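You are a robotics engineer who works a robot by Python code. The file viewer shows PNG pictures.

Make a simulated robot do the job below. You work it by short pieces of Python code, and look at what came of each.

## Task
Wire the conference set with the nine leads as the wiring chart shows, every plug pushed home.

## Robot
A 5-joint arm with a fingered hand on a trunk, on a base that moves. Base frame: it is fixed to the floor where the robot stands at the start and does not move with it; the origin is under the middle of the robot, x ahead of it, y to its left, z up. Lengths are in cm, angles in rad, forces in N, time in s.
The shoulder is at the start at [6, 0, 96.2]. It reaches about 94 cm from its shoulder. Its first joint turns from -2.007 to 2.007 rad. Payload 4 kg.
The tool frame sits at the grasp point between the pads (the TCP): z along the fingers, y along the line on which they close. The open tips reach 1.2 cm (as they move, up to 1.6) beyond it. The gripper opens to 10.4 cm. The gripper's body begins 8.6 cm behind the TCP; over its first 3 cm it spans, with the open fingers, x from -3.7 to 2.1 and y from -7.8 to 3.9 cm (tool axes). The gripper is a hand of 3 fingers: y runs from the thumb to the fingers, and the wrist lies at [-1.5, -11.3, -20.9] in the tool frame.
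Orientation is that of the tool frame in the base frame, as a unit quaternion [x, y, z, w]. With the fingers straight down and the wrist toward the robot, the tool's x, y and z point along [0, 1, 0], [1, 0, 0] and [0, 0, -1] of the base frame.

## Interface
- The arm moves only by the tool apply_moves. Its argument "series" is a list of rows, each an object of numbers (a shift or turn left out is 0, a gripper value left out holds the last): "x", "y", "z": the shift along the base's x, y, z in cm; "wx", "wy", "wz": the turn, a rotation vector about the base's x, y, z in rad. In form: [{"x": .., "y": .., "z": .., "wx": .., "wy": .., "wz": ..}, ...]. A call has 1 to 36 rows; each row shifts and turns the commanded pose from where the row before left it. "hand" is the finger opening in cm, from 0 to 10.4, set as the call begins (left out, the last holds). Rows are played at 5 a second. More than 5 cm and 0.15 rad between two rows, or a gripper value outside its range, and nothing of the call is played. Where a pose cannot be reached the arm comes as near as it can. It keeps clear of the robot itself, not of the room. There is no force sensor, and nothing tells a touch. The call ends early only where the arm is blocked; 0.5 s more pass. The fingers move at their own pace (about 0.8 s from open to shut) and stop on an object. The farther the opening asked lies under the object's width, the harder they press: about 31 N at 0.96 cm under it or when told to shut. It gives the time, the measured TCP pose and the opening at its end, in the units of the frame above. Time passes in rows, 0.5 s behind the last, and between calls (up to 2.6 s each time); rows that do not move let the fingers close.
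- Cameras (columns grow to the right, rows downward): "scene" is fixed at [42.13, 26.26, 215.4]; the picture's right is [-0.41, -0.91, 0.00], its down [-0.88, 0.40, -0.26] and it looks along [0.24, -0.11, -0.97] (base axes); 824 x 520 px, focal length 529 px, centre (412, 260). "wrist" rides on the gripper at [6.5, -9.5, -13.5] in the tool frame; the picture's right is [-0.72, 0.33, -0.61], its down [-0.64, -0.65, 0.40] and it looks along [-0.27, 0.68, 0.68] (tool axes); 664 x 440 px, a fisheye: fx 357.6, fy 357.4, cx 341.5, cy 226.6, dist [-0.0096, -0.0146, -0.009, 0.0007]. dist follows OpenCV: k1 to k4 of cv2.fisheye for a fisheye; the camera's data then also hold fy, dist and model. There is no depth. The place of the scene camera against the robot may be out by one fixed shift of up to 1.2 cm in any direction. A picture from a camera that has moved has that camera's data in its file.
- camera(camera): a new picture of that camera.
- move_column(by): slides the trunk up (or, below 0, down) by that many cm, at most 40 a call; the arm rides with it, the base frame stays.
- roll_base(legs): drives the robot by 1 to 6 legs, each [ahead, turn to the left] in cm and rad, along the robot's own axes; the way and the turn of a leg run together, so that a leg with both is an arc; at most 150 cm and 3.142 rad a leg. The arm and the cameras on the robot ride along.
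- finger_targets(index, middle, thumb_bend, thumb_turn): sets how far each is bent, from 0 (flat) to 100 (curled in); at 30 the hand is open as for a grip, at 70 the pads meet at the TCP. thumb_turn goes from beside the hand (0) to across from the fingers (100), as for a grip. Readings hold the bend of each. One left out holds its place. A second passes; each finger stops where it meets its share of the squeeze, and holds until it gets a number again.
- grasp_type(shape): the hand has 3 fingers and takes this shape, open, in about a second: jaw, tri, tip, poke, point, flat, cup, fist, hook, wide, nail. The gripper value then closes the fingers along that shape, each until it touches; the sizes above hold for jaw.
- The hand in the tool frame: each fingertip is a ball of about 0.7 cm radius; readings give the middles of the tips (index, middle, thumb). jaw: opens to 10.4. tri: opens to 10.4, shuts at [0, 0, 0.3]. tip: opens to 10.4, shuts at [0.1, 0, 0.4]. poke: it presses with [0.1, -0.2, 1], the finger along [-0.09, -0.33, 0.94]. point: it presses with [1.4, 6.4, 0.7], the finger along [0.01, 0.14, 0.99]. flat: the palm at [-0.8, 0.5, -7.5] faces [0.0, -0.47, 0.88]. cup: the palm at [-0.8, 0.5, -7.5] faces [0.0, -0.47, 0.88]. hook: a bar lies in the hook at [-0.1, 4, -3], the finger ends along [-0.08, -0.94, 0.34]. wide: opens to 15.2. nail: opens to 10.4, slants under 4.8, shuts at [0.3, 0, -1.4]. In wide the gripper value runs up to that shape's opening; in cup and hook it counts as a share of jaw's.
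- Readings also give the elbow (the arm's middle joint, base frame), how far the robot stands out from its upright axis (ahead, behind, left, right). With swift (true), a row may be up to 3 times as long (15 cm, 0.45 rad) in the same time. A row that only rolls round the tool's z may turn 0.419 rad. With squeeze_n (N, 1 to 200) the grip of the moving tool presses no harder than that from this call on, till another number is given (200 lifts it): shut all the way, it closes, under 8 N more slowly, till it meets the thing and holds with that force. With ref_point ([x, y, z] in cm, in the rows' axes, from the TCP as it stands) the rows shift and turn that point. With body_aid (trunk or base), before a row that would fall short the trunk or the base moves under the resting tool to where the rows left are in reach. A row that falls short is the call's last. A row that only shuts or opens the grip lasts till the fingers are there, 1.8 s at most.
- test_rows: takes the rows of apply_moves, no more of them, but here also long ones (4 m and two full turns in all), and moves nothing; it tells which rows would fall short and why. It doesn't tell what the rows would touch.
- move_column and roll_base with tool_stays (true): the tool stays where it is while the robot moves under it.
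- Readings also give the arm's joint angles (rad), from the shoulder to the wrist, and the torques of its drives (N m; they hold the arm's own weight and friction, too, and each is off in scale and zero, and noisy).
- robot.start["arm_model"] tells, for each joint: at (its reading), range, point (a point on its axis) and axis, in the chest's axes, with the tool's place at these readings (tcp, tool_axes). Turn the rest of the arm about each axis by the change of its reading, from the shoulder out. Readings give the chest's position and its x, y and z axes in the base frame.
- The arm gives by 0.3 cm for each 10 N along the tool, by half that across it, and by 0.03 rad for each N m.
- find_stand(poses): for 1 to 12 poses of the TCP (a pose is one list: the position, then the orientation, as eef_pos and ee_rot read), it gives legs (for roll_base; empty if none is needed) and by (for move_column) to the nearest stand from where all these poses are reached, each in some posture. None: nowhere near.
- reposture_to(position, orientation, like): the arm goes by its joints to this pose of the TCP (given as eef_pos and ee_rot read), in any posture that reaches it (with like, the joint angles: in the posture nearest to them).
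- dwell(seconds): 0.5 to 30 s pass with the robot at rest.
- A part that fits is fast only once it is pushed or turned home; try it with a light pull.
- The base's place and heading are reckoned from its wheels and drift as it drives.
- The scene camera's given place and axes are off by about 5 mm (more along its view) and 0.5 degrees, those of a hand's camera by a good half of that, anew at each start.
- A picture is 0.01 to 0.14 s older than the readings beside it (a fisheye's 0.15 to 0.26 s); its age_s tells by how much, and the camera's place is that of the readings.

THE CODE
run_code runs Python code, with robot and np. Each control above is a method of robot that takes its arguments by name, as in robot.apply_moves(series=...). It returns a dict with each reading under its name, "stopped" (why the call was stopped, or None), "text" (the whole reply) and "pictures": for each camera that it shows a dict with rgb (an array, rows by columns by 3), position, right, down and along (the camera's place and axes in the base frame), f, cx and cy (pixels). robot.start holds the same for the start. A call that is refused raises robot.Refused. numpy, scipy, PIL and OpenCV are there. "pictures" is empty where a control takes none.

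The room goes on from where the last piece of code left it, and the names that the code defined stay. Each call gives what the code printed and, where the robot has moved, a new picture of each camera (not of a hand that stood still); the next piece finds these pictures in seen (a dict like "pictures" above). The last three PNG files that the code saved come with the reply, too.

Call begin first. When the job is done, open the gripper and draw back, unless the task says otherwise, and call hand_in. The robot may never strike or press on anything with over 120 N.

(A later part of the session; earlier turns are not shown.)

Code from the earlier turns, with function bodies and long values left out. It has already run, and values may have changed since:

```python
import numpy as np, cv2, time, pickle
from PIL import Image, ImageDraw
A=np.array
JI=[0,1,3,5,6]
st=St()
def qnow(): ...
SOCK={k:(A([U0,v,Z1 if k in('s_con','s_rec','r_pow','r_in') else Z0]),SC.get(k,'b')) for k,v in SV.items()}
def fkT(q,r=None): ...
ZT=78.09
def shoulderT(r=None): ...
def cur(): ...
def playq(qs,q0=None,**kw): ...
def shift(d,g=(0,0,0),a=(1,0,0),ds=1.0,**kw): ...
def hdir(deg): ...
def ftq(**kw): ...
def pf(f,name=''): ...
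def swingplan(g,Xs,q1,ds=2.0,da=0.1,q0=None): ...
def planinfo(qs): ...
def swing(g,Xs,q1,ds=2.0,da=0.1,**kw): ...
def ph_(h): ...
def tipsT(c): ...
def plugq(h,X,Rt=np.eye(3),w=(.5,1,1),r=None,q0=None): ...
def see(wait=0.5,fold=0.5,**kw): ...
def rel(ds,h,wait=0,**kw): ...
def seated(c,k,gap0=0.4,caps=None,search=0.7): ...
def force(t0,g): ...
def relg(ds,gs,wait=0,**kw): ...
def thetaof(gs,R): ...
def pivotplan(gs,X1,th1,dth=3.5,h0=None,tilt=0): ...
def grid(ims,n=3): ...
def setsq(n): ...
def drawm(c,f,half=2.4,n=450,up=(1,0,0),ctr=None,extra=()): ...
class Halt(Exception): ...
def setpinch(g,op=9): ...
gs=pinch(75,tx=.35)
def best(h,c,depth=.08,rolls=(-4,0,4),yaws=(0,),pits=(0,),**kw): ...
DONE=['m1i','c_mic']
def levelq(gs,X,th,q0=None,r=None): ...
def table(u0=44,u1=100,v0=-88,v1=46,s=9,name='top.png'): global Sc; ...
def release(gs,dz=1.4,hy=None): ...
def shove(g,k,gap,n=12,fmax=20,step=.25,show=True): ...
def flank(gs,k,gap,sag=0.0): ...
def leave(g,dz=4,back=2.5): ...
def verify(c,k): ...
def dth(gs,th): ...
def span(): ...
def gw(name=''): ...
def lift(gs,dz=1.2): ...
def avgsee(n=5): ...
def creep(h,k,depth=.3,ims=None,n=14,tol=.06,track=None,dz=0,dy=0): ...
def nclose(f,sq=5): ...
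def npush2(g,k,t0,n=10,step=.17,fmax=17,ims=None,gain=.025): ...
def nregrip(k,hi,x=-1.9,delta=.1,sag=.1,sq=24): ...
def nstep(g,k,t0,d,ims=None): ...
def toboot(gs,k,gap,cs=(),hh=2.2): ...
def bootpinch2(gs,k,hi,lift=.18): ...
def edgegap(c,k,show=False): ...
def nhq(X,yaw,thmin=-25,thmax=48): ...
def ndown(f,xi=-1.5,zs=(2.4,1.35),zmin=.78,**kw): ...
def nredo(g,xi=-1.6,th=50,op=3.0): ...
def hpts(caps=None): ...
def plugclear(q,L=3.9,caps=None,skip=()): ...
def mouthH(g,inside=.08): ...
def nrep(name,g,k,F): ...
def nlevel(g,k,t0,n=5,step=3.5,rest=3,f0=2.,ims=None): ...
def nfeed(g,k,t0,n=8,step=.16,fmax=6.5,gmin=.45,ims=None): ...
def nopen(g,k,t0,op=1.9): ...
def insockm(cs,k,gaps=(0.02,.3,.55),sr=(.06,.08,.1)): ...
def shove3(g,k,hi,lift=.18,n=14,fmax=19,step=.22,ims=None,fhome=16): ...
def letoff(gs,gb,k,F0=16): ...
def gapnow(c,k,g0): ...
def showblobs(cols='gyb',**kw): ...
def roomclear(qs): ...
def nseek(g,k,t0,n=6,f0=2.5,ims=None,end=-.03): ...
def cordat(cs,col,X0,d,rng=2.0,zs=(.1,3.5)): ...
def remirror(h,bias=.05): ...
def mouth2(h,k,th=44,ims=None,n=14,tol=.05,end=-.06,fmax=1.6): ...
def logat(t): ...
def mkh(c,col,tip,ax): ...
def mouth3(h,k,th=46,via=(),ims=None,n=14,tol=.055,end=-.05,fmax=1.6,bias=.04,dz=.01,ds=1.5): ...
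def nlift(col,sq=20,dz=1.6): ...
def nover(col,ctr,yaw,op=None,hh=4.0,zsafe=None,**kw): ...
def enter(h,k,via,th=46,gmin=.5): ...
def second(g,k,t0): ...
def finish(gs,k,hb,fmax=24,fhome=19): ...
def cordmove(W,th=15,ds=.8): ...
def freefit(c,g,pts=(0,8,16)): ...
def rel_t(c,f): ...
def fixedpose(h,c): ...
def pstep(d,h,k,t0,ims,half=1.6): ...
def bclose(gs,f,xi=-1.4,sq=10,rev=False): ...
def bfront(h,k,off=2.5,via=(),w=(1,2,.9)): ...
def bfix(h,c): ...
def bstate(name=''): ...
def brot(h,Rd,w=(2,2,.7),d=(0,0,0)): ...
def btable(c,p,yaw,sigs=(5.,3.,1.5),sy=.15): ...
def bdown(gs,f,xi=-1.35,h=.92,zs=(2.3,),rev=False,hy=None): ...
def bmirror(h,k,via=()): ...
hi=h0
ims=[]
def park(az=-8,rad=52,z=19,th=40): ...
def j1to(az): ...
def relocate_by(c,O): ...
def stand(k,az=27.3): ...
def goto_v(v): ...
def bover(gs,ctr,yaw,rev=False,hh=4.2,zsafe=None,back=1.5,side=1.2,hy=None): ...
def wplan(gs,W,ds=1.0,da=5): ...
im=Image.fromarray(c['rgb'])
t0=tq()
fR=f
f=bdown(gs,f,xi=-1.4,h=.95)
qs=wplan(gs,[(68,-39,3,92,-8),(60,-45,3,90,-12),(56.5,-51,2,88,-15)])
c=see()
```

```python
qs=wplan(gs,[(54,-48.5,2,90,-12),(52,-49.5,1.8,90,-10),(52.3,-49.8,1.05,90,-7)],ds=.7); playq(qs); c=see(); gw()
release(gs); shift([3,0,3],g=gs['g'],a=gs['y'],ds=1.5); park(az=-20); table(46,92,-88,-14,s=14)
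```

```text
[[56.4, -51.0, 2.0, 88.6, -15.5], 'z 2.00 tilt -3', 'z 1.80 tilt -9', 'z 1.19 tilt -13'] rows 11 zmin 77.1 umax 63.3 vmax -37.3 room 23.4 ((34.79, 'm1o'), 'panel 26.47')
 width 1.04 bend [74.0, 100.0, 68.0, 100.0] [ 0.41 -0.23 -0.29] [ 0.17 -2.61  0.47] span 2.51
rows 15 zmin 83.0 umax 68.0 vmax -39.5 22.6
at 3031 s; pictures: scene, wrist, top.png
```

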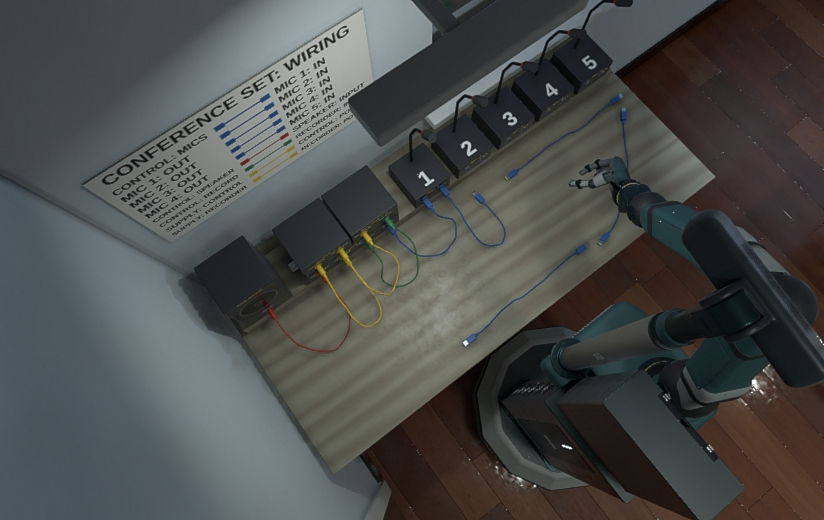

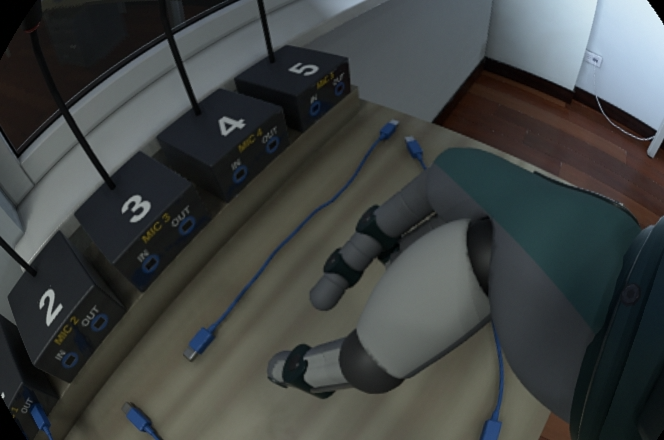

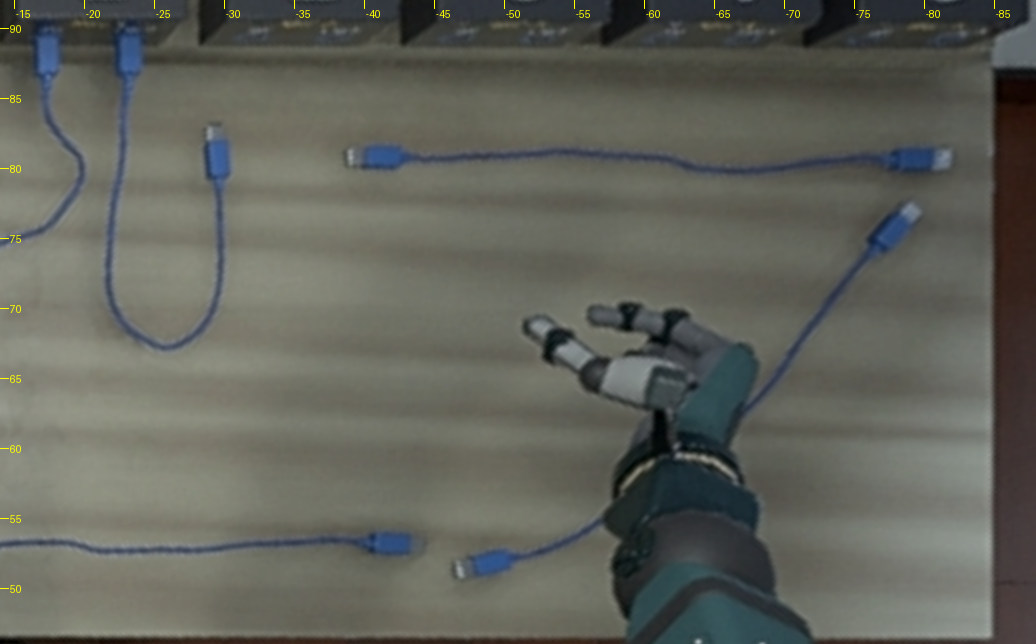

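```python
def needed(k,X):
    """heading that a plug picked at X must have to come straight at socket k"""
    s=shoulderT(); a=lambda Y:np.degrees(np.arctan2(Y[1]-s[1],Y[0]-s[0])); return a(X)-a(SOCK[k][0]-[3.3,0,0])
def bpick(k,f,xi=-1.95,fresh=True):
    hy=needed(k,f['p']+f['R'][:,0]*xi); print('needed heading %.1f, plug %.1f'%(hy,f['yaw']))
    if abs(hy-f['yaw'])>14: raise Halt('heading')
    setpinch(gs,10)
    if fresh: f=bover(gs,f['ctr'],f['yaw'],hy=hy,hh=3.4,zsafe=None)
    f=bdown(gs,f,xi=xi,h=.92,hy=hy,zs=(2.0,)); h=bclose(gs,f,xi=xi)
    shift([0,0,.35],g=gs['g'],a=gs['y'],ds=.4); ftq(thumb_bend=gs['tb']+12); shift([0,0,1.2],g=gs['g'],a=gs['y'],ds=.5); c=see(); gw('up'); h=best(h,c,depth=.05); ph_(h); drawm(c,h).save('fit.png')
    q1,e,a=plugq(h,SOCK[k][0]-[.5,0,0],w=(1,2,.9),q0=qnow()); print('at the socket',np.round(a,1),plugclear(q1))
    if st.r['grip_width']<.9 or h['med']>.5 or np.abs(a).max()>4: raise Halt('grip')
    return h
k='m2i'; S=SOCK[k][0]; stand(k); h=bpick(k,fR)
```

```text
relocate 8 rings: shift [ 0.14  -0.323] turn deg 0.19 dz -0.01 rms 0.13
relocate 7 rings: shift [-0.014 -0.058] turn deg 0.04 dz -0.01 rms 0.12
base [17.5 10.8] -89.6 J1 [ 17.7   5.  106.2]
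needed heading -1.5, plug 4.7
over: q [-0.989  0.983  1.534 -0.269  1.245] lean 46.7 mismatch 0.0
 front [ 82.055 -29.606  78.694] ypr [ 2.8  0.1 -0.1] n 2068 cost 0.40 sd [0.007 0.005 0.002] [0.2 0.2 0.3]
down: yaw 4.9 mismatch -6.5 lean 45.4 I,T [[-2.14, -1.55, 0.4], [-1.82, 2.28, 0.56]] F [0. 0. 0.] cost 0.21
closed width 1.05 bend [75.0, 100.0, 60.0, 99.0] [ 0.41 -0.3  -0.21] [ 0.41 -2.69  0.52] span 2.50
  held: tip [ 2.448 -0.93   2.503] axis [0.745 0.1   0.66 ] theta 40.3 side 24.8 ypr [-0.3  5.2 -0.1] cost 0.20 I,M,T [[-1.94, -1.07, 0.48], [-6.71, -1.74, 3.75], [-1.7, 1.41, 0.41]]
up width 1.04 bend [74.0, 100.0, 68.0, 99.0] [ 0.43 -0.02 -0.18] [ 0.31 -2.45  0.51] span 2.53
  held: tip [ 2.343 -0.896  2.51 ] axis [0.699 0.089 0.71 ] theta 44.0 side 26.7 ypr [1.1 1.4 1.1] cost 0.19 I,M,T [[-1.86, -1.23, 0.33], [-6.91, -1.45, 3.35], [-1.67, 1.28, 0.17]]
at the socket [3.  0.3 1.7] ((5.96, 'm1o'), 'panel 3.40')
at 3049 s; pictures: scene, wrist, fit.png
```

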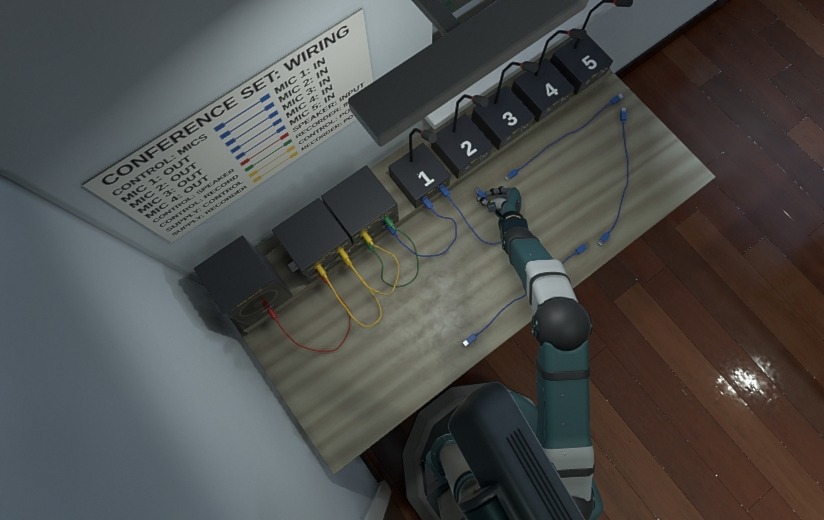

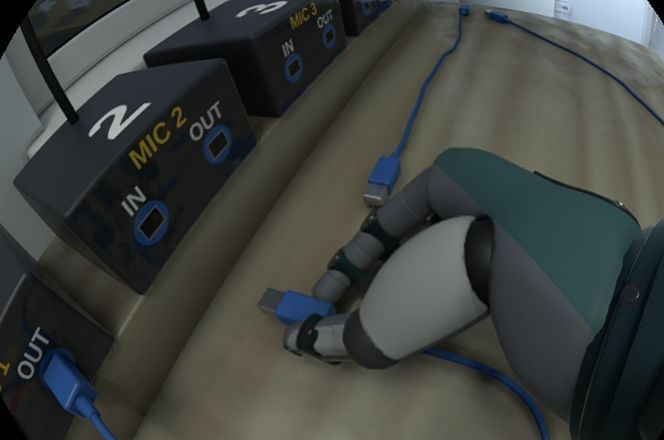

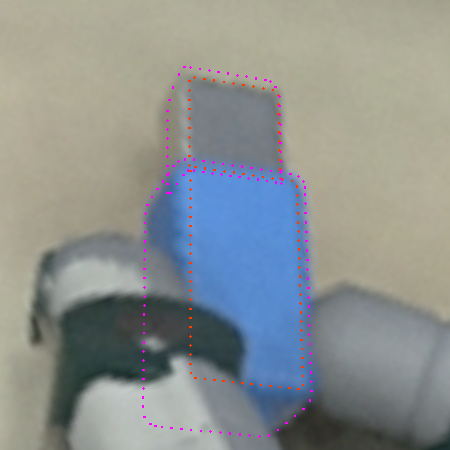

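```python
h=bmirror(h,k,via=[(83,-29.7,83.5)]); gw()
```

```text
[2.4 0.2 1.3] rows 6 zmin 78.8 umax 83.1 vmax -20.1 8.4 ((6.53, 'm1o'), 'panel 5.43')
 width 1.04 bend [74.0, 100.0, 68.0, 99.0] [ 0.43 -0.02 -0.18] [ 0.31 -2.45  0.51] span 2.53
 tip-socket [-2.52 -0.01 -0.06] ypr [ 1.8 -1.2 -2. ] tipH [ 2.29 -0.87  2.48] cost 0.21 tq [  0.77 -14.6   -4.76  -1.29] rings 3
   mirror e 0.21 contrast 13 text -4 at z 88.11 [ 7  7  6  5  6  8 12 17 20 20 19 16 12  8  6  5  5  5  4  4  4]
 tip-socket [-0.87 -0.06 -0.13] ypr [1.1 2.3 2.9] tipH [ 2.3  -0.8   2.65] cost 0.23 tq [  0.92 -15.1   -4.85  -1.24] rings 3
   mirror e 0.00 contrast 13 text -3 at z 88.21 [ 7  7  6  6  8 12 18 20 18 15 12  8  6  5  5  5  5  4  4  4  4]
 tip-socket [-0.78  0.02  0.02] ypr [1.3 3.  2.9] tipH [ 2.33 -0.8   2.63] cost 0.22 tq [  0.78 -14.87  -4.97  -1.27] rings 3
 width 1.04 bend [74.0, 100.0, 68.0, 99.0] [ 0.43 -0.02 -0.18] [ 0.31 -2.45  0.51] span 2.53
at 3053 s; pictures: scene, wrist, fit.png
```

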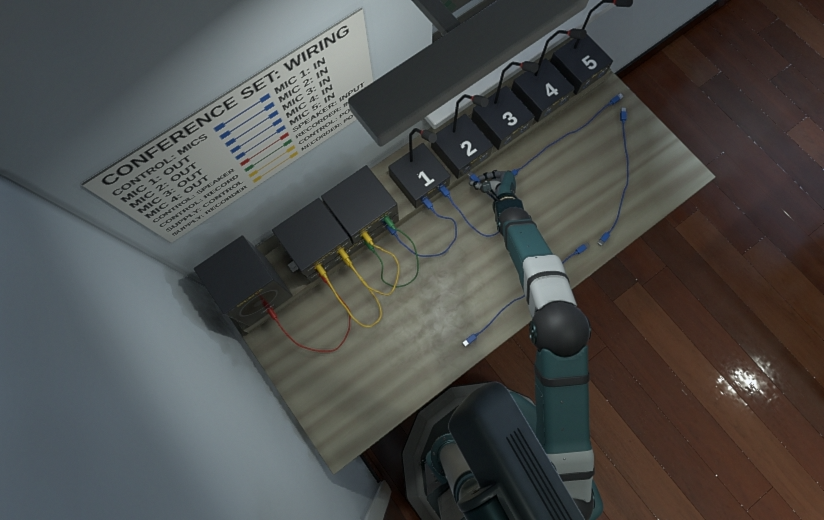

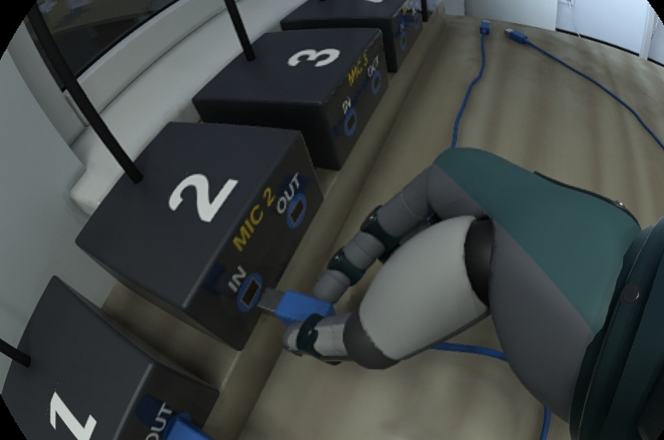

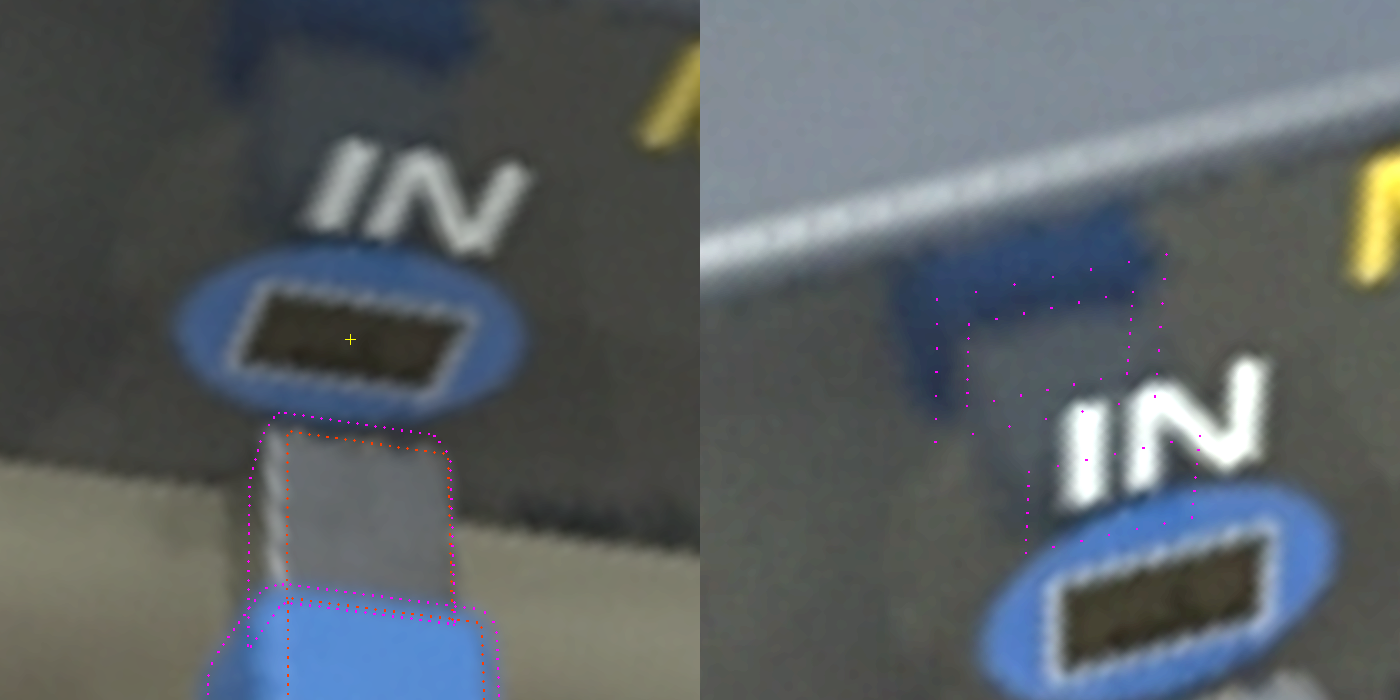

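```python
def bfeed(h,k,dy=0,n=14):
    global hi,t0,ims,S
    S=SOCK[k][0]; ims=[]; h0,g,t0,ok=creep(h,k,depth=.16,ims=ims,track=bfix,dy=dy); hi=h0; st.gap=1.15; ims=ims[-2:]
    c,F,gp=bstate('start'); on=lambda:tipsT(c)[[0,2],0].mean()-S[0]+gp; x0=on()
    for j in range(n):
        rel([[.14,*np.clip(-F[1:]*.04,-.05,.05)]],hi); c,F,gp=bstate('push')
        if on()>x0+.28 or gp<.03 or F[0]>11: break
    grid(ims[:5]+ims[-5:],5).save('push.png'); return gp
gp=bfeed(h,k,dy=-.035)
```

```text
tip-S [-0.43  0.03 -0.  ] shift in hand [0.   0.01 0.01] width 1.04 F [ 0.  0. -0.] cost 0.27
  tip-S [-0.19  0.   -0.03] shift in hand [-0.    0.02 -0.01] width 1.04 F [ 0.7 -0.3 -0.5] cost 0.24
  tip-S [0.02 0.06 0.07] shift in hand [0.03 0.03 0.05] width 1.04 F [ 0.8 -0.4 -0.4] cost 0.27
  tip-S [ 0.09 -0.03 -0.01] shift in hand [-0.01  0.01 -0.01] width 1.04 F [ 0.4 -0.4 -0.4] cost 0.25
  tip-S [0.17 0.04 0.06] shift in hand [-0.01 -0.   -0.01] width 1.04 F [ 1.  -0.1 -0.5] cost 0.24
start gap 1.15 F [ 1.  -0.2 -0.4] fingers on body -1.84 w 1.04
push gap 1.07 F [ 2.6  0.4 -0.6] fingers on body -1.79 w 1.04
push gap 0.99 F [ 3.6  0.6 -0.7] fingers on body -1.79 w 1.03
push gap 0.94 F [ 4.7  0.1 -1. ] fingers on body -1.82 w 1.03
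push gap 0.69 F [ 3.2  0.2 -0.6] fingers on body -1.84 w 1.03
push gap 0.62 F [ 4.5  0.8 -0.3] fingers on body -1.82 w 1.03
push gap 0.57 F [ 6.3  0.8 -0.8] fingers on body -1.79 w 1.03
push gap 0.51 F [ 7.1  1.  -0.5] fingers on body -1.76 w 0.99
push gap 0.47 F [ 6.8  0.3 -0.8] fingers on body -1.63 w 0.98
push gap 0.46 F [ 6.9  0.4 -0.9] fingers on body -1.54 w 0.98
at 3068 s; pictures: scene, wrist, push.png
```

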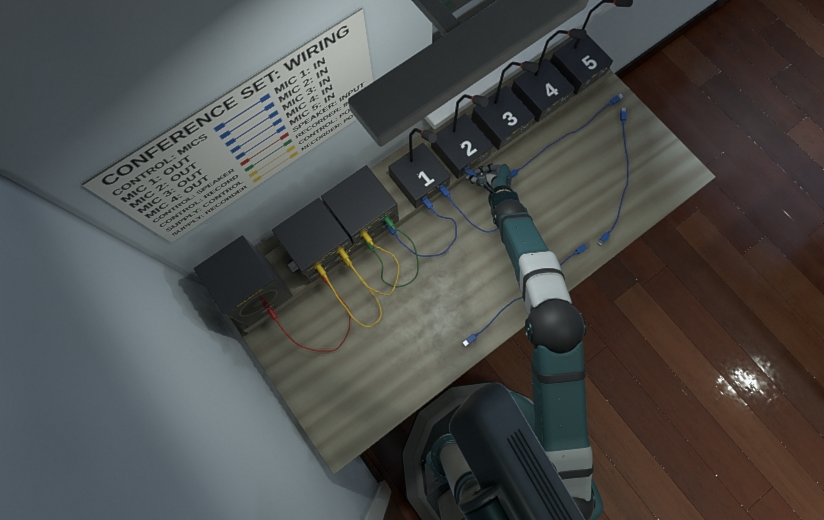

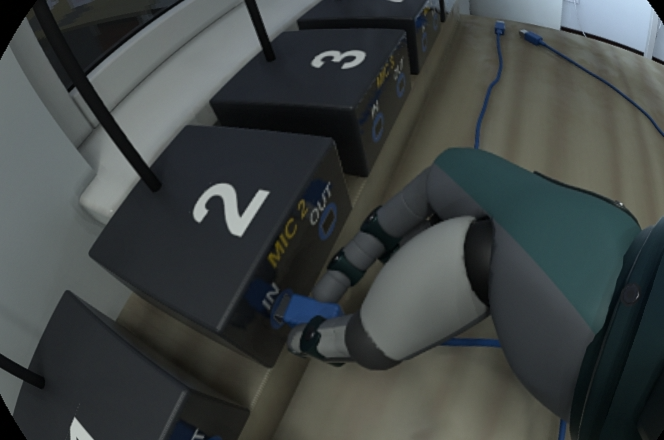

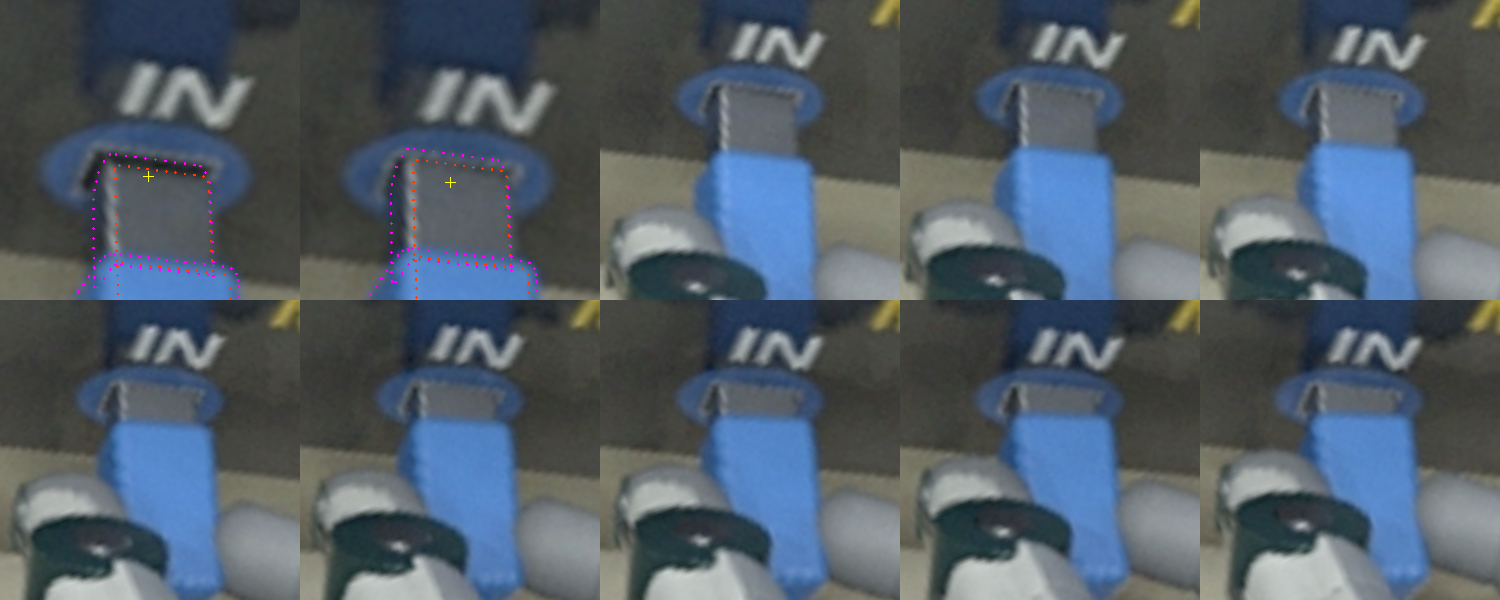

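```python
def bhome(k,gp):
    rel([[-.12,0,0]],hi); gb,gap=flank(gs,k,gp); gap,F=shove(gb,k,gap); im=Image.open('push.png').copy()
    if gap>.13: raise Halt('not home')
    if F[0]<18: relg([[.14,.03,.02]],gb)
    c=leave(gb); c=avgsee(3); print(k,'edge',seated(c,k,.05,search=.3)); hv=verify(c,k); return hv
hv=bhome(k,gp)
```

```text
free gap 0.47 ypr [-2.7 -1.6 -0.8] cost 0.20 I,T [[-3.82, -1.94, 0.1], [-4.02, 1.6, -0.18]] 
  boot span 1.62
  push gap 0.49 F [ 3.8 -0.8 -0.8] mid [-3.83 -0.47 -0.05] span 1.51
  push gap 0.39 F [ 7.  -0.9 -1.4] mid [-3.72 -0.27 -0.11] span 1.77
  push gap 0.26 F [ 7.1 -1.4 -0.9] mid [-3.67 -0.07  0.04] span 1.73
  push gap 0.23 F [ 8.7  0.2 -0.8] mid [-3.56 -0.05  0.01] span 1.58
  push gap 0.07 F [13.   1.6  0.7] mid [-3.45 -0.    0.02] span 1.76
  push gap 0.05 F [15.5  1.3  0.3] mid [-3.33  0.01 -0.09] span 1.69
m2i edge (0.04678950674358624, np.float64(18.794559080157185))
home? m2i gap -0.10 ypr [ 0.6  0.3 -1.4] cost 0.18 I,T [[-5.97, -1.19, 5.39], [-6.17, 2.7, 5.15]]
at 3092 s; pictures: scene, wrist, push.png, home.png
```

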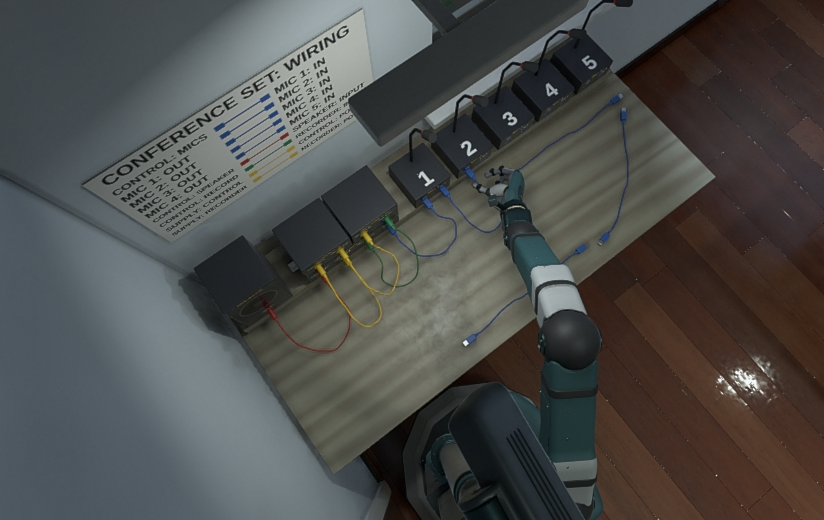

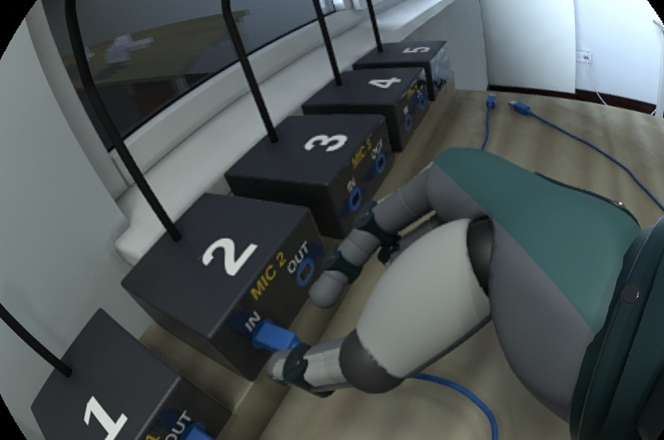

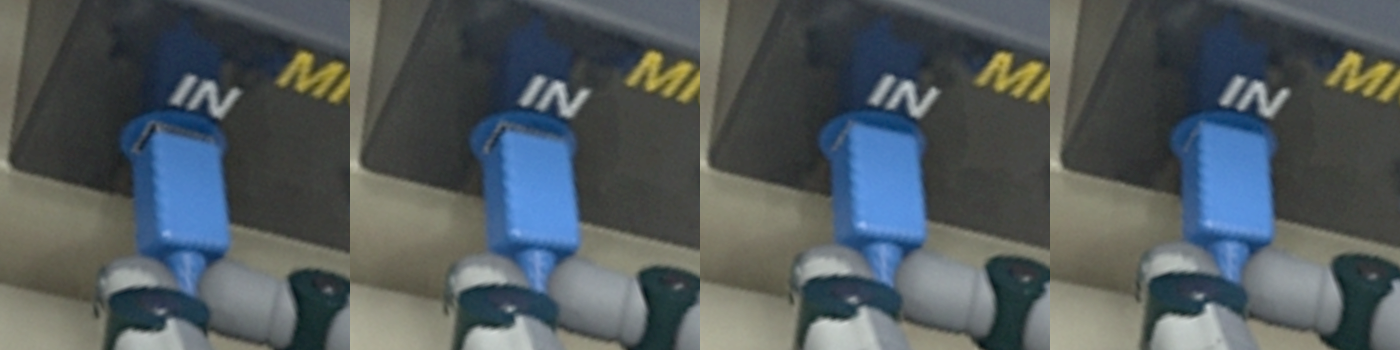

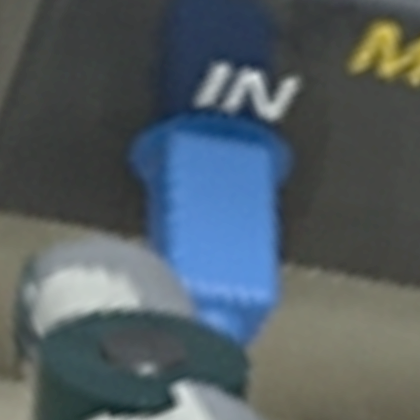

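```python
DONE.append('m2i'); setpinch(gs,0); ftq(thumb_bend=gs['tb']+3); print(span())
X=A([80.5,-41.0,ZT+6.5]); q1,e=levelq(gs,X,27); qs=swingplan(gs['g'],[A([79,-36,ZT+12]),X],q1,ds=1.5); print(planinfo(qs),roomclear(qs)); playq(qs); c=see()
f=btable(c,[80.8,-40.1,0],90,sigs=(8.,5.,3.,1.5),sy=.2); pf(f); drawm(c,f).save('fit.png')
X=f['ctr']+A([1.9,0,0]); X[2]=ZT+.95; q1,e=levelq(gs,X,27); y=fkT(q1)[1]@gs['y']; print(q1[JI],np.degrees(np.arctan2(y[1],y[0]))+90,roomclear([q1]),plugclear(q1),planinfo([q1]))
```

```text
2.1849027438309467
rows 10 zmin 82.0 umax 82.4 vmax -20.6 7.5
 front [ 80.649 -40.233  78.695] ypr [98.8  0.  -0. ] n 601 cost 1.12 sd [0.01  0.01  0.002] [0.2 0.2 0.4]
[-0.881  1.375  0.61   0.537  0.938] 5.221252216297202 4.4 ((9.48, 'm2i'), 'panel 4.03') rows 1 zmin 76.5 umax 83.8 vmax -33.5
at 3097 s; pictures: scene, wrist, fit.png
```

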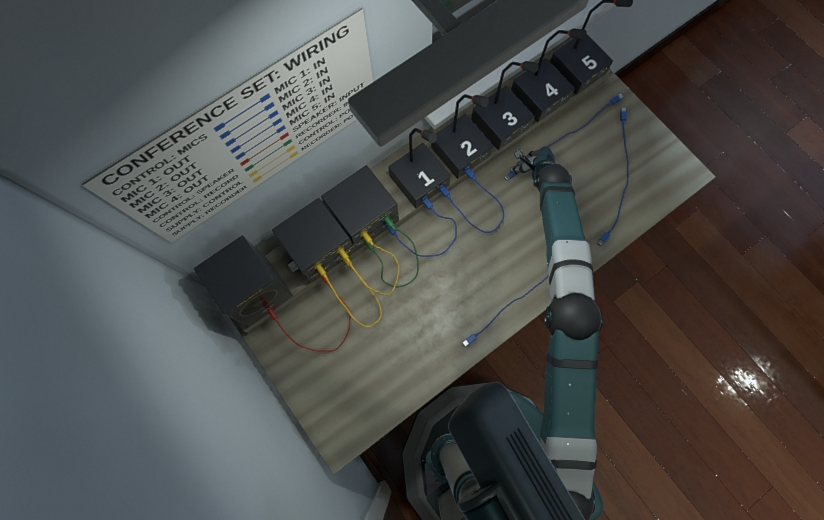

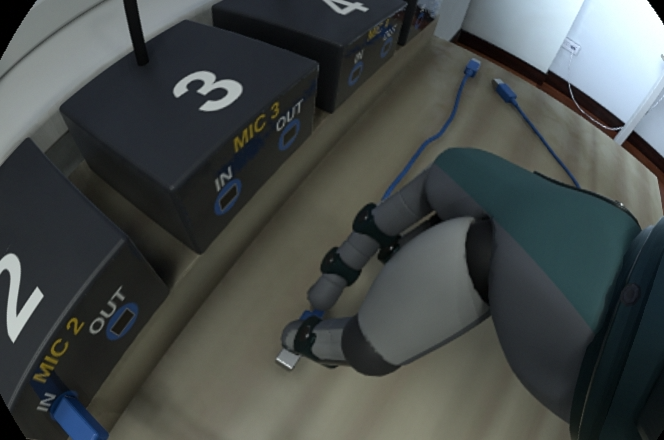

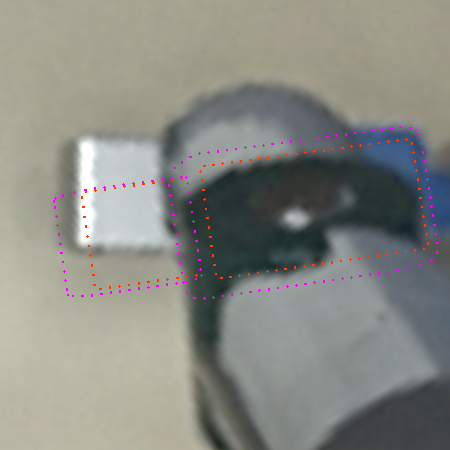

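```python
X=A([83.0,-41.6,ZT+3.2]); q1,e=levelq(gs,X-[0,0,2.2],27); print(q1[JI],e); swing(gs['g'],[X],q1,ds=1); c=see()
t0=tq(); swing(gs['g'],[X-[0,0,2.17]],q1,ds=.6); c=see(); print(np.round(force(t0,gs['g']),1),tipsT(c)[[0,2]]); im=Image.fromarray(c['rgb'])
playq(pivotplan(gs,A([75.5,-41.0,ZT+1.03]),27)); c=see(); im2=Image.fromarray(c['rgb'])
shift([.4,0,.5],g=gs['g'],a=gs['y']); shift([0,0,3.5],g=gs['g'],a=gs['y']); shift([-5,-1,2],g=gs['g'],a=gs['y'],ds=2); c=see(); table(46,92,-88,-14,s=14); grid([im,im2],2).save('a.png')
```

```text
[-0.882  1.393  0.572  0.556  0.938] 6.24424956185976e-11
[ 0.3 -0.3 -0.6] [[ 83.178 -42.87   79.238]
 [ 82.961 -40.713  78.965]]
at 3106 s; pictures: scene, wrist, top.png, a.png
```

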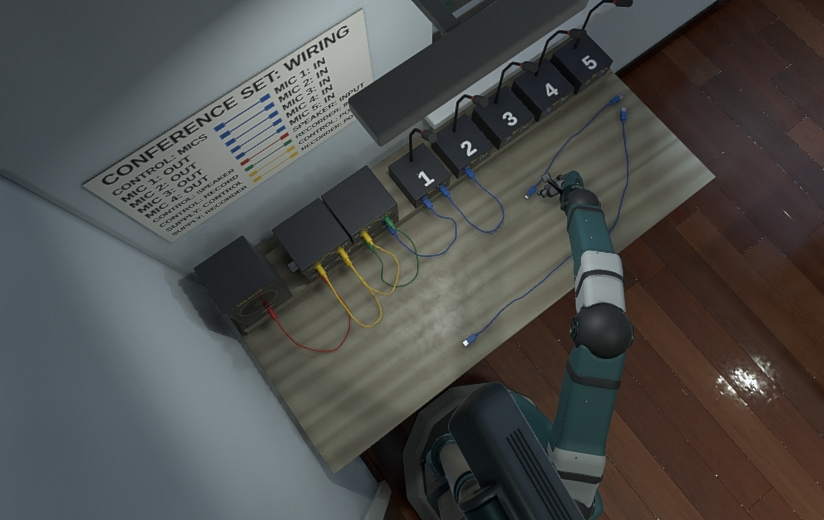

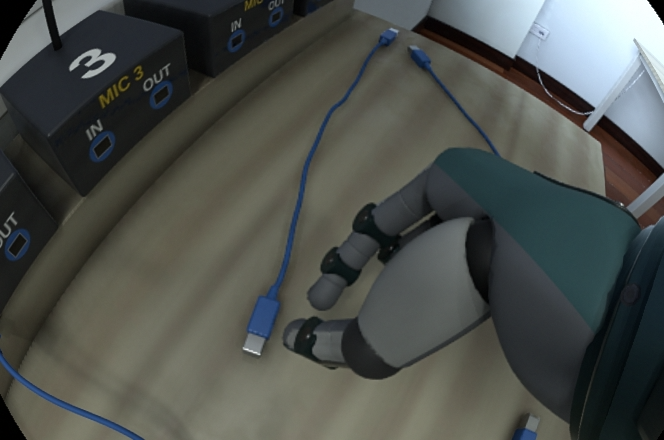

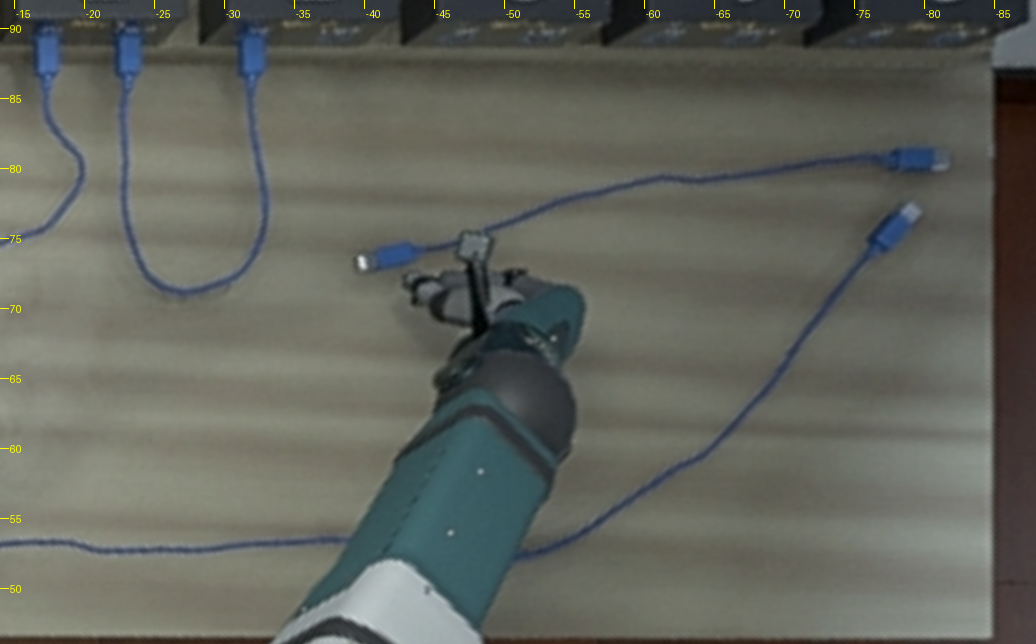

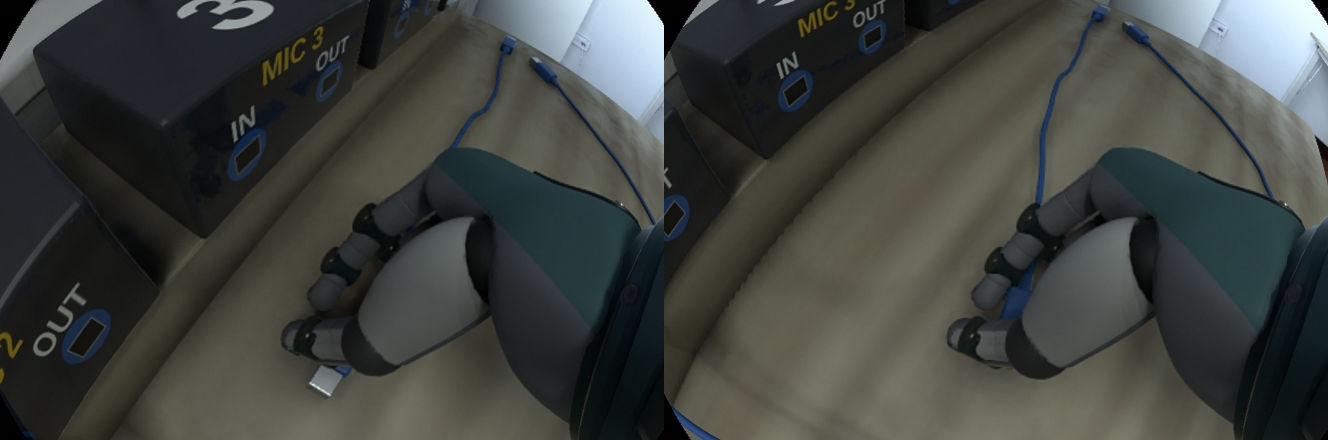

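```python
k='m2o'; shift([0,0,4],g=gs['g'],a=gs['y'],ds=2); stand(k); setpinch(gs,9)
f=bover(gs,(73.7,-42),103,zsafe=ZT+8); f=bdown(gs,f,xi=-1.4,h=.93); h=bclose(gs,f,xi=-1.4); c=lift(gs,.6)
th0=thetaof(gs,c['R']); playq(pivotplan(gs,A([66,-37,ZT+1.6]),th0)); playq(pivotplan(gs,A([59,-35,ZT+1.6]),th0)); c=see(); gw(); table(46,92,-88,-14,s=14)
```

```text
relocate 5 rings: shift [0.077 0.104] turn deg -0.10 dz 0.02 rms 0.04
relocate 5 rings: shift [-0.01  0.  ] turn deg 0.02 dz 0.03 rms 0.04
base [17.5  5.3] -89.9 J1 [ 17.7  -0.8 106.1]
over: q [-0.97   0.955  1.303  0.242 -0.892] lean -28.7 mismatch 0.0
 front [ 73.578 -41.002  78.692] ypr [104.    0.1  -0.2] n 2454 cost 0.36 sd [0.005 0.005 0.002] [0.2 0.2 0.2]
down: yaw 103.5 mismatch -0.1 lean -29.0 I,T [[-1.3, -1.68, 0.37], [-1.27, 2.01, 0.65]] F [-0.7  0.3  0.4] cost 0.37
closed width 1.07 bend [74.0, 100.0, 68.0, 98.0] [ 0.31 -0.07 -0.23] [ 0.36 -2.58  0.52] span 2.62
  held: tip [ 2.91  -1.549 -0.905] axis [ 0.847 -0.182 -0.499] theta -32.9 side 20.7 ypr [105.4   3.7  -2.6] cost 0.30 I,M,T [[-1.5, -1.12, 0.5], [0.38, -2.0, 5.92], [-1.38, 1.49, 0.4]]
lifted width 1.07 bend [74.0, 100.0, 68.0, 96.0] [ 0.41 -0.12 -0.19] [ 0.84 -2.47  0.61] span 2.52
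 width 1.07 bend [74.0, 100.0, 68.0, 96.0] [ 0.41 -0.12 -0.19] [ 0.84 -2.47  0.61] span 2.52
at 3127 s; pictures: scene, wrist, top.png
```

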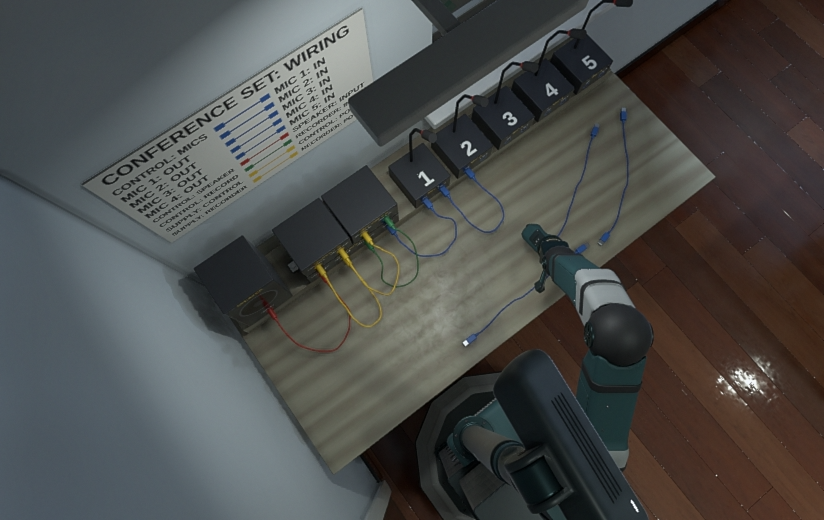

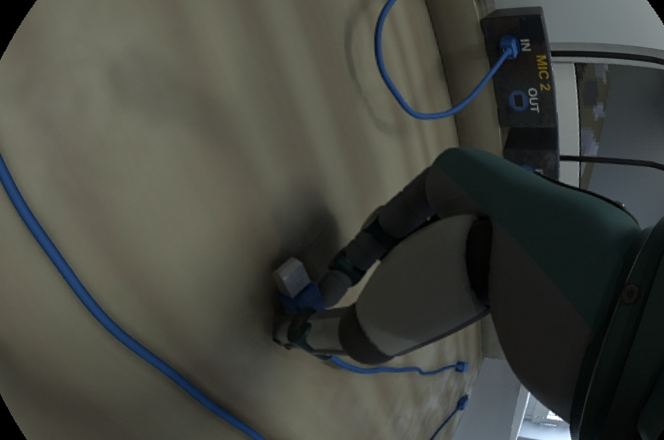

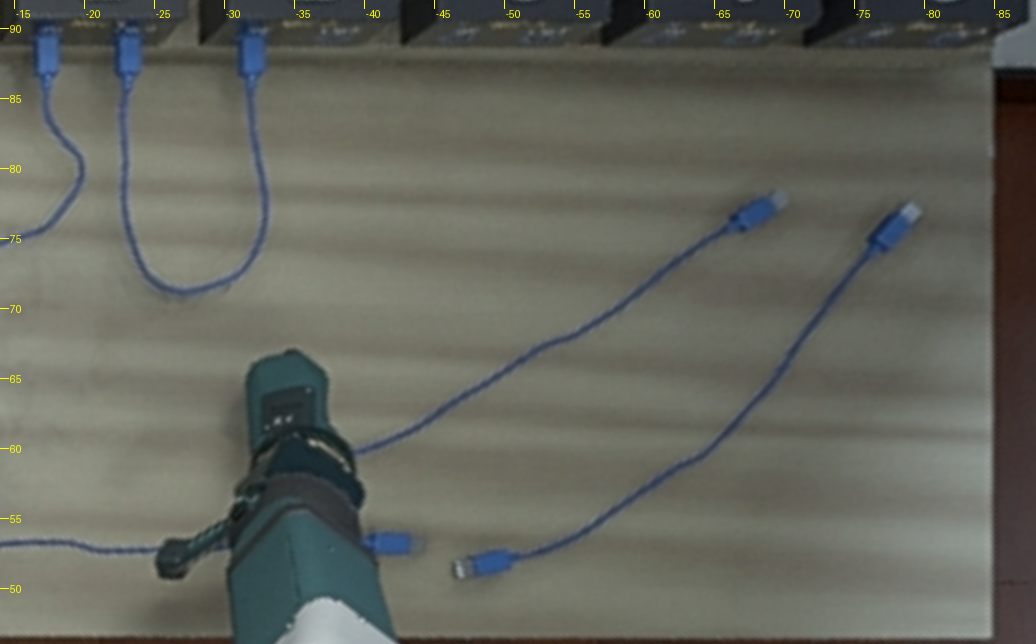

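```python
def bturn(k,X1,X2,X3):
    P,R=cur(); G=P+R@gs['g']; th0=thetaof(gs,R)
    playq(pivotplan(gs,A([G[0],G[1],ZT+1.1]),th0+3)); playq(pivotplan(gs,A([*X1,ZT+1.0]),15)); c=see(); gw('half')
    if span()<1.9: raise Halt('lost')
    playq(pivotplan(gs,A([*X2,ZT+1.0]),48)); c=see(); gw('turned')
    if span()<1.9: raise Halt('lost')
    playq(pivotplan(gs,A([*X3,ZT+1.0]),48)); c=see(); gw('staged'); return letlie(c)
def letlie(c):
    G=c['P']+c['R']@gs['g']; y=c['R']@gs['y']; yw=np.degrees(np.arctan2(y[1],y[0]))+90
    release(gs); shift(-hdir(yw)*1.5+hdir(yw+90)*1.8+[0,0,.6],g=gs['g'],a=gs['y']); c=see(); f=btable(c,G+hdir(yw)*1.3+hdir(yw+90)*.3,yw+6,sigs=(8.,5.,3.,1.5),sy=.25); f['c']=c; pf(f); drawm(c,f).save('fit.png'); table(46,92,-88,-14,s=14); return f
f=bturn(k,(62,-37),(72,-39),(80.3,-39.8))
```

```text
half width 1.09 bend [75.0, 100.0, 69.0, 99.0] [ 0.51 -0.25 -0.34] [ 0.29 -2.71  0.56] span 2.63
turned width 1.09 bend [74.0, 100.0, 69.0, 99.0] [ 0.57 -0.21 -0.23] [ 0.47 -2.57  0.47] span 2.46
staged width 0.93 bend [75.0, 100.0, 69.0, 99.0] [ 0.43 -0.46 -0.36] [ 0.27 -2.74  0.43] span 2.42
 front [ 81.506 -39.71   78.694] ypr [ 4.7  0.1 -0. ] n 2258 cost 0.46 sd [0.007 0.005 0.002] [0.2 0.2 0.2]
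at 3144 s; pictures: scene, wrist, fit.png, top.png
```

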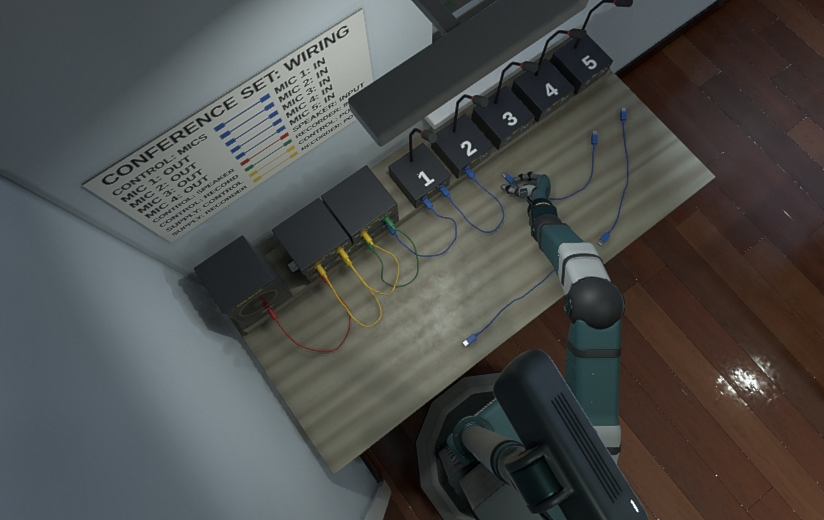

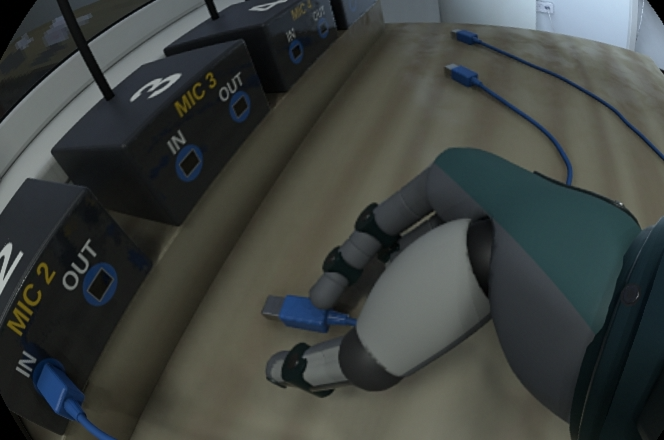

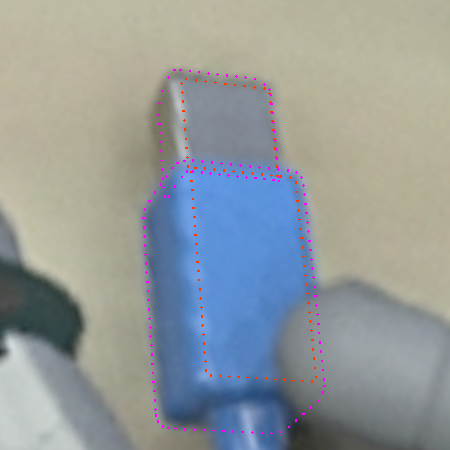

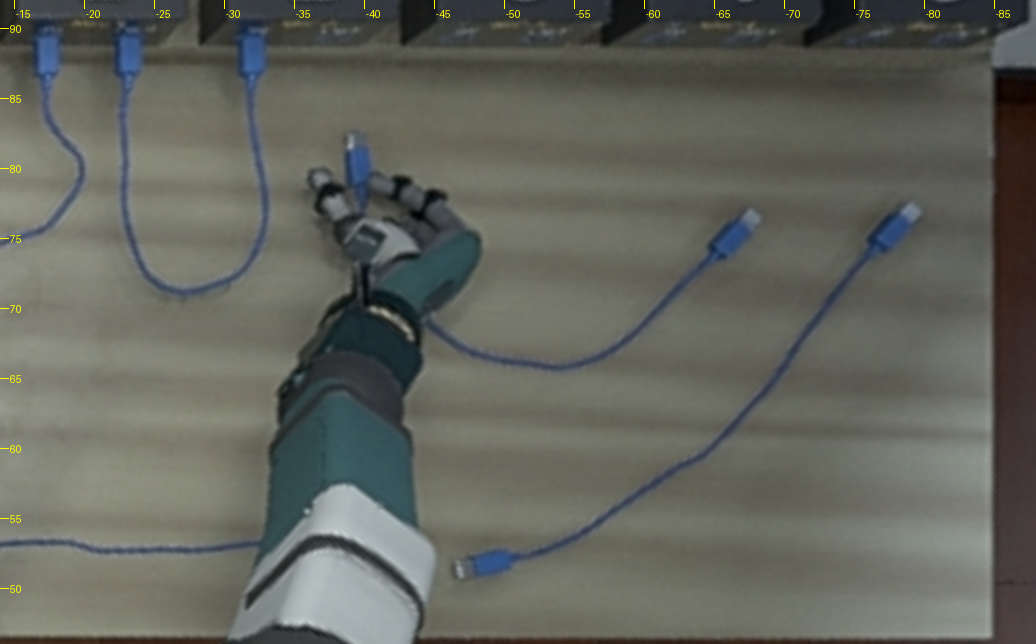

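```python
def bpick(k,f,xi=-1.95,fresh=True,dh=-1.):
    hy=needed(k,f['p']+f['R'][:,0]*xi)+dh; print('hand heading %.1f, plug %.1f'%(hy,f['yaw']))
    if abs(hy-f['yaw'])>15: raise Halt('heading')
    setpinch(gs,10)
    if fresh: f=bover(gs,f['ctr'],f['yaw'],hy=hy,hh=3.4,zsafe=None)
    f=bdown(gs,f,xi=xi,h=.92,hy=hy,zs=(2.0,)); h=bclose(gs,f,xi=xi)
    shift([0,0,.35],g=gs['g'],a=gs['y'],ds=.4); ftq(thumb_bend=gs['tb']+12); shift([0,0,1.2],g=gs['g'],a=gs['y'],ds=.5); c=see(); gw('up'); h=best(h,c,depth=.05); ph_(h); drawm(c,h).save('fit.png'); st.h=h
    q1,e,a=plugq(h,SOCK[k][0]-[.5,0,0],w=(1,2,.9),q0=qnow()); print('at the socket',np.round(a,1),plugclear(q1)); h['res']=a
    if st.r['grip_width']<.9 or h['med']>.5 or np.abs(a).max()>6: raise Halt('grip')
    return h
def btrim(h,k):
    dv=h['res'][0]*1.33*1.45
    if abs(dv)<3: return h
    rel([[0,-dv*.25,.8],[0,-dv*.25,.8]],h); goto_v(shoulderT()[1]+dv); c=see(); g=best(h,c,depth=.03); g['res']=plugq(g,SOCK[k][0]-[.5,0,0],w=(1,2,.9),q0=qnow())[2]; print('trimmed',np.round(g['res'],1)); return g
h=bpick(k,f,fresh=False)
```

```text
hand heading -5.8, plug 4.7
down: yaw 6.5 mismatch -12.3 lean 48.4 I,T [[-2.41, -1.55, 0.46], [-1.6, 2.33, 0.57]] F [-0.5  0.4  0.6] cost 0.22
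closed width 1.06 bend [75.0, 100.0, 60.0, 100.0] [ 0.3  -0.28 -0.32] [ 0.23 -2.65  0.44] span 2.49
  held: tip [ 1.875 -1.017  2.599] axis [0.64  0.077 0.764] theta 47.7 side 27.4 ypr [-1.6  0.2  0.5] cost 0.19 I,M,T [[-1.88, -1.08, 0.49], [-6.93, -1.44, 3.09], [-1.52, 1.38, 0.36]]
up width 0.99 bend [74.0, 100.0, 67.0, 98.0] [ 0.41 -0.1  -0.3 ] [ 0.43 -2.53  0.46] span 2.55
  held: tip [ 2.17  -0.69   2.444] axis [0.693 0.152 0.705] theta 46.8 side 26.2 ypr [-6.7  3.8  4.1] cost 0.17 I,M,T [[-1.76, -1.14, 0.54], [-6.7, -1.58, 3.45], [-1.58, 1.39, 0.31]]
at the socket [1.9 0.2 1. ] ((3.26, 'm2i'), 'panel 3.17')
at 3155 s; pictures: scene, wrist, fit.png
```

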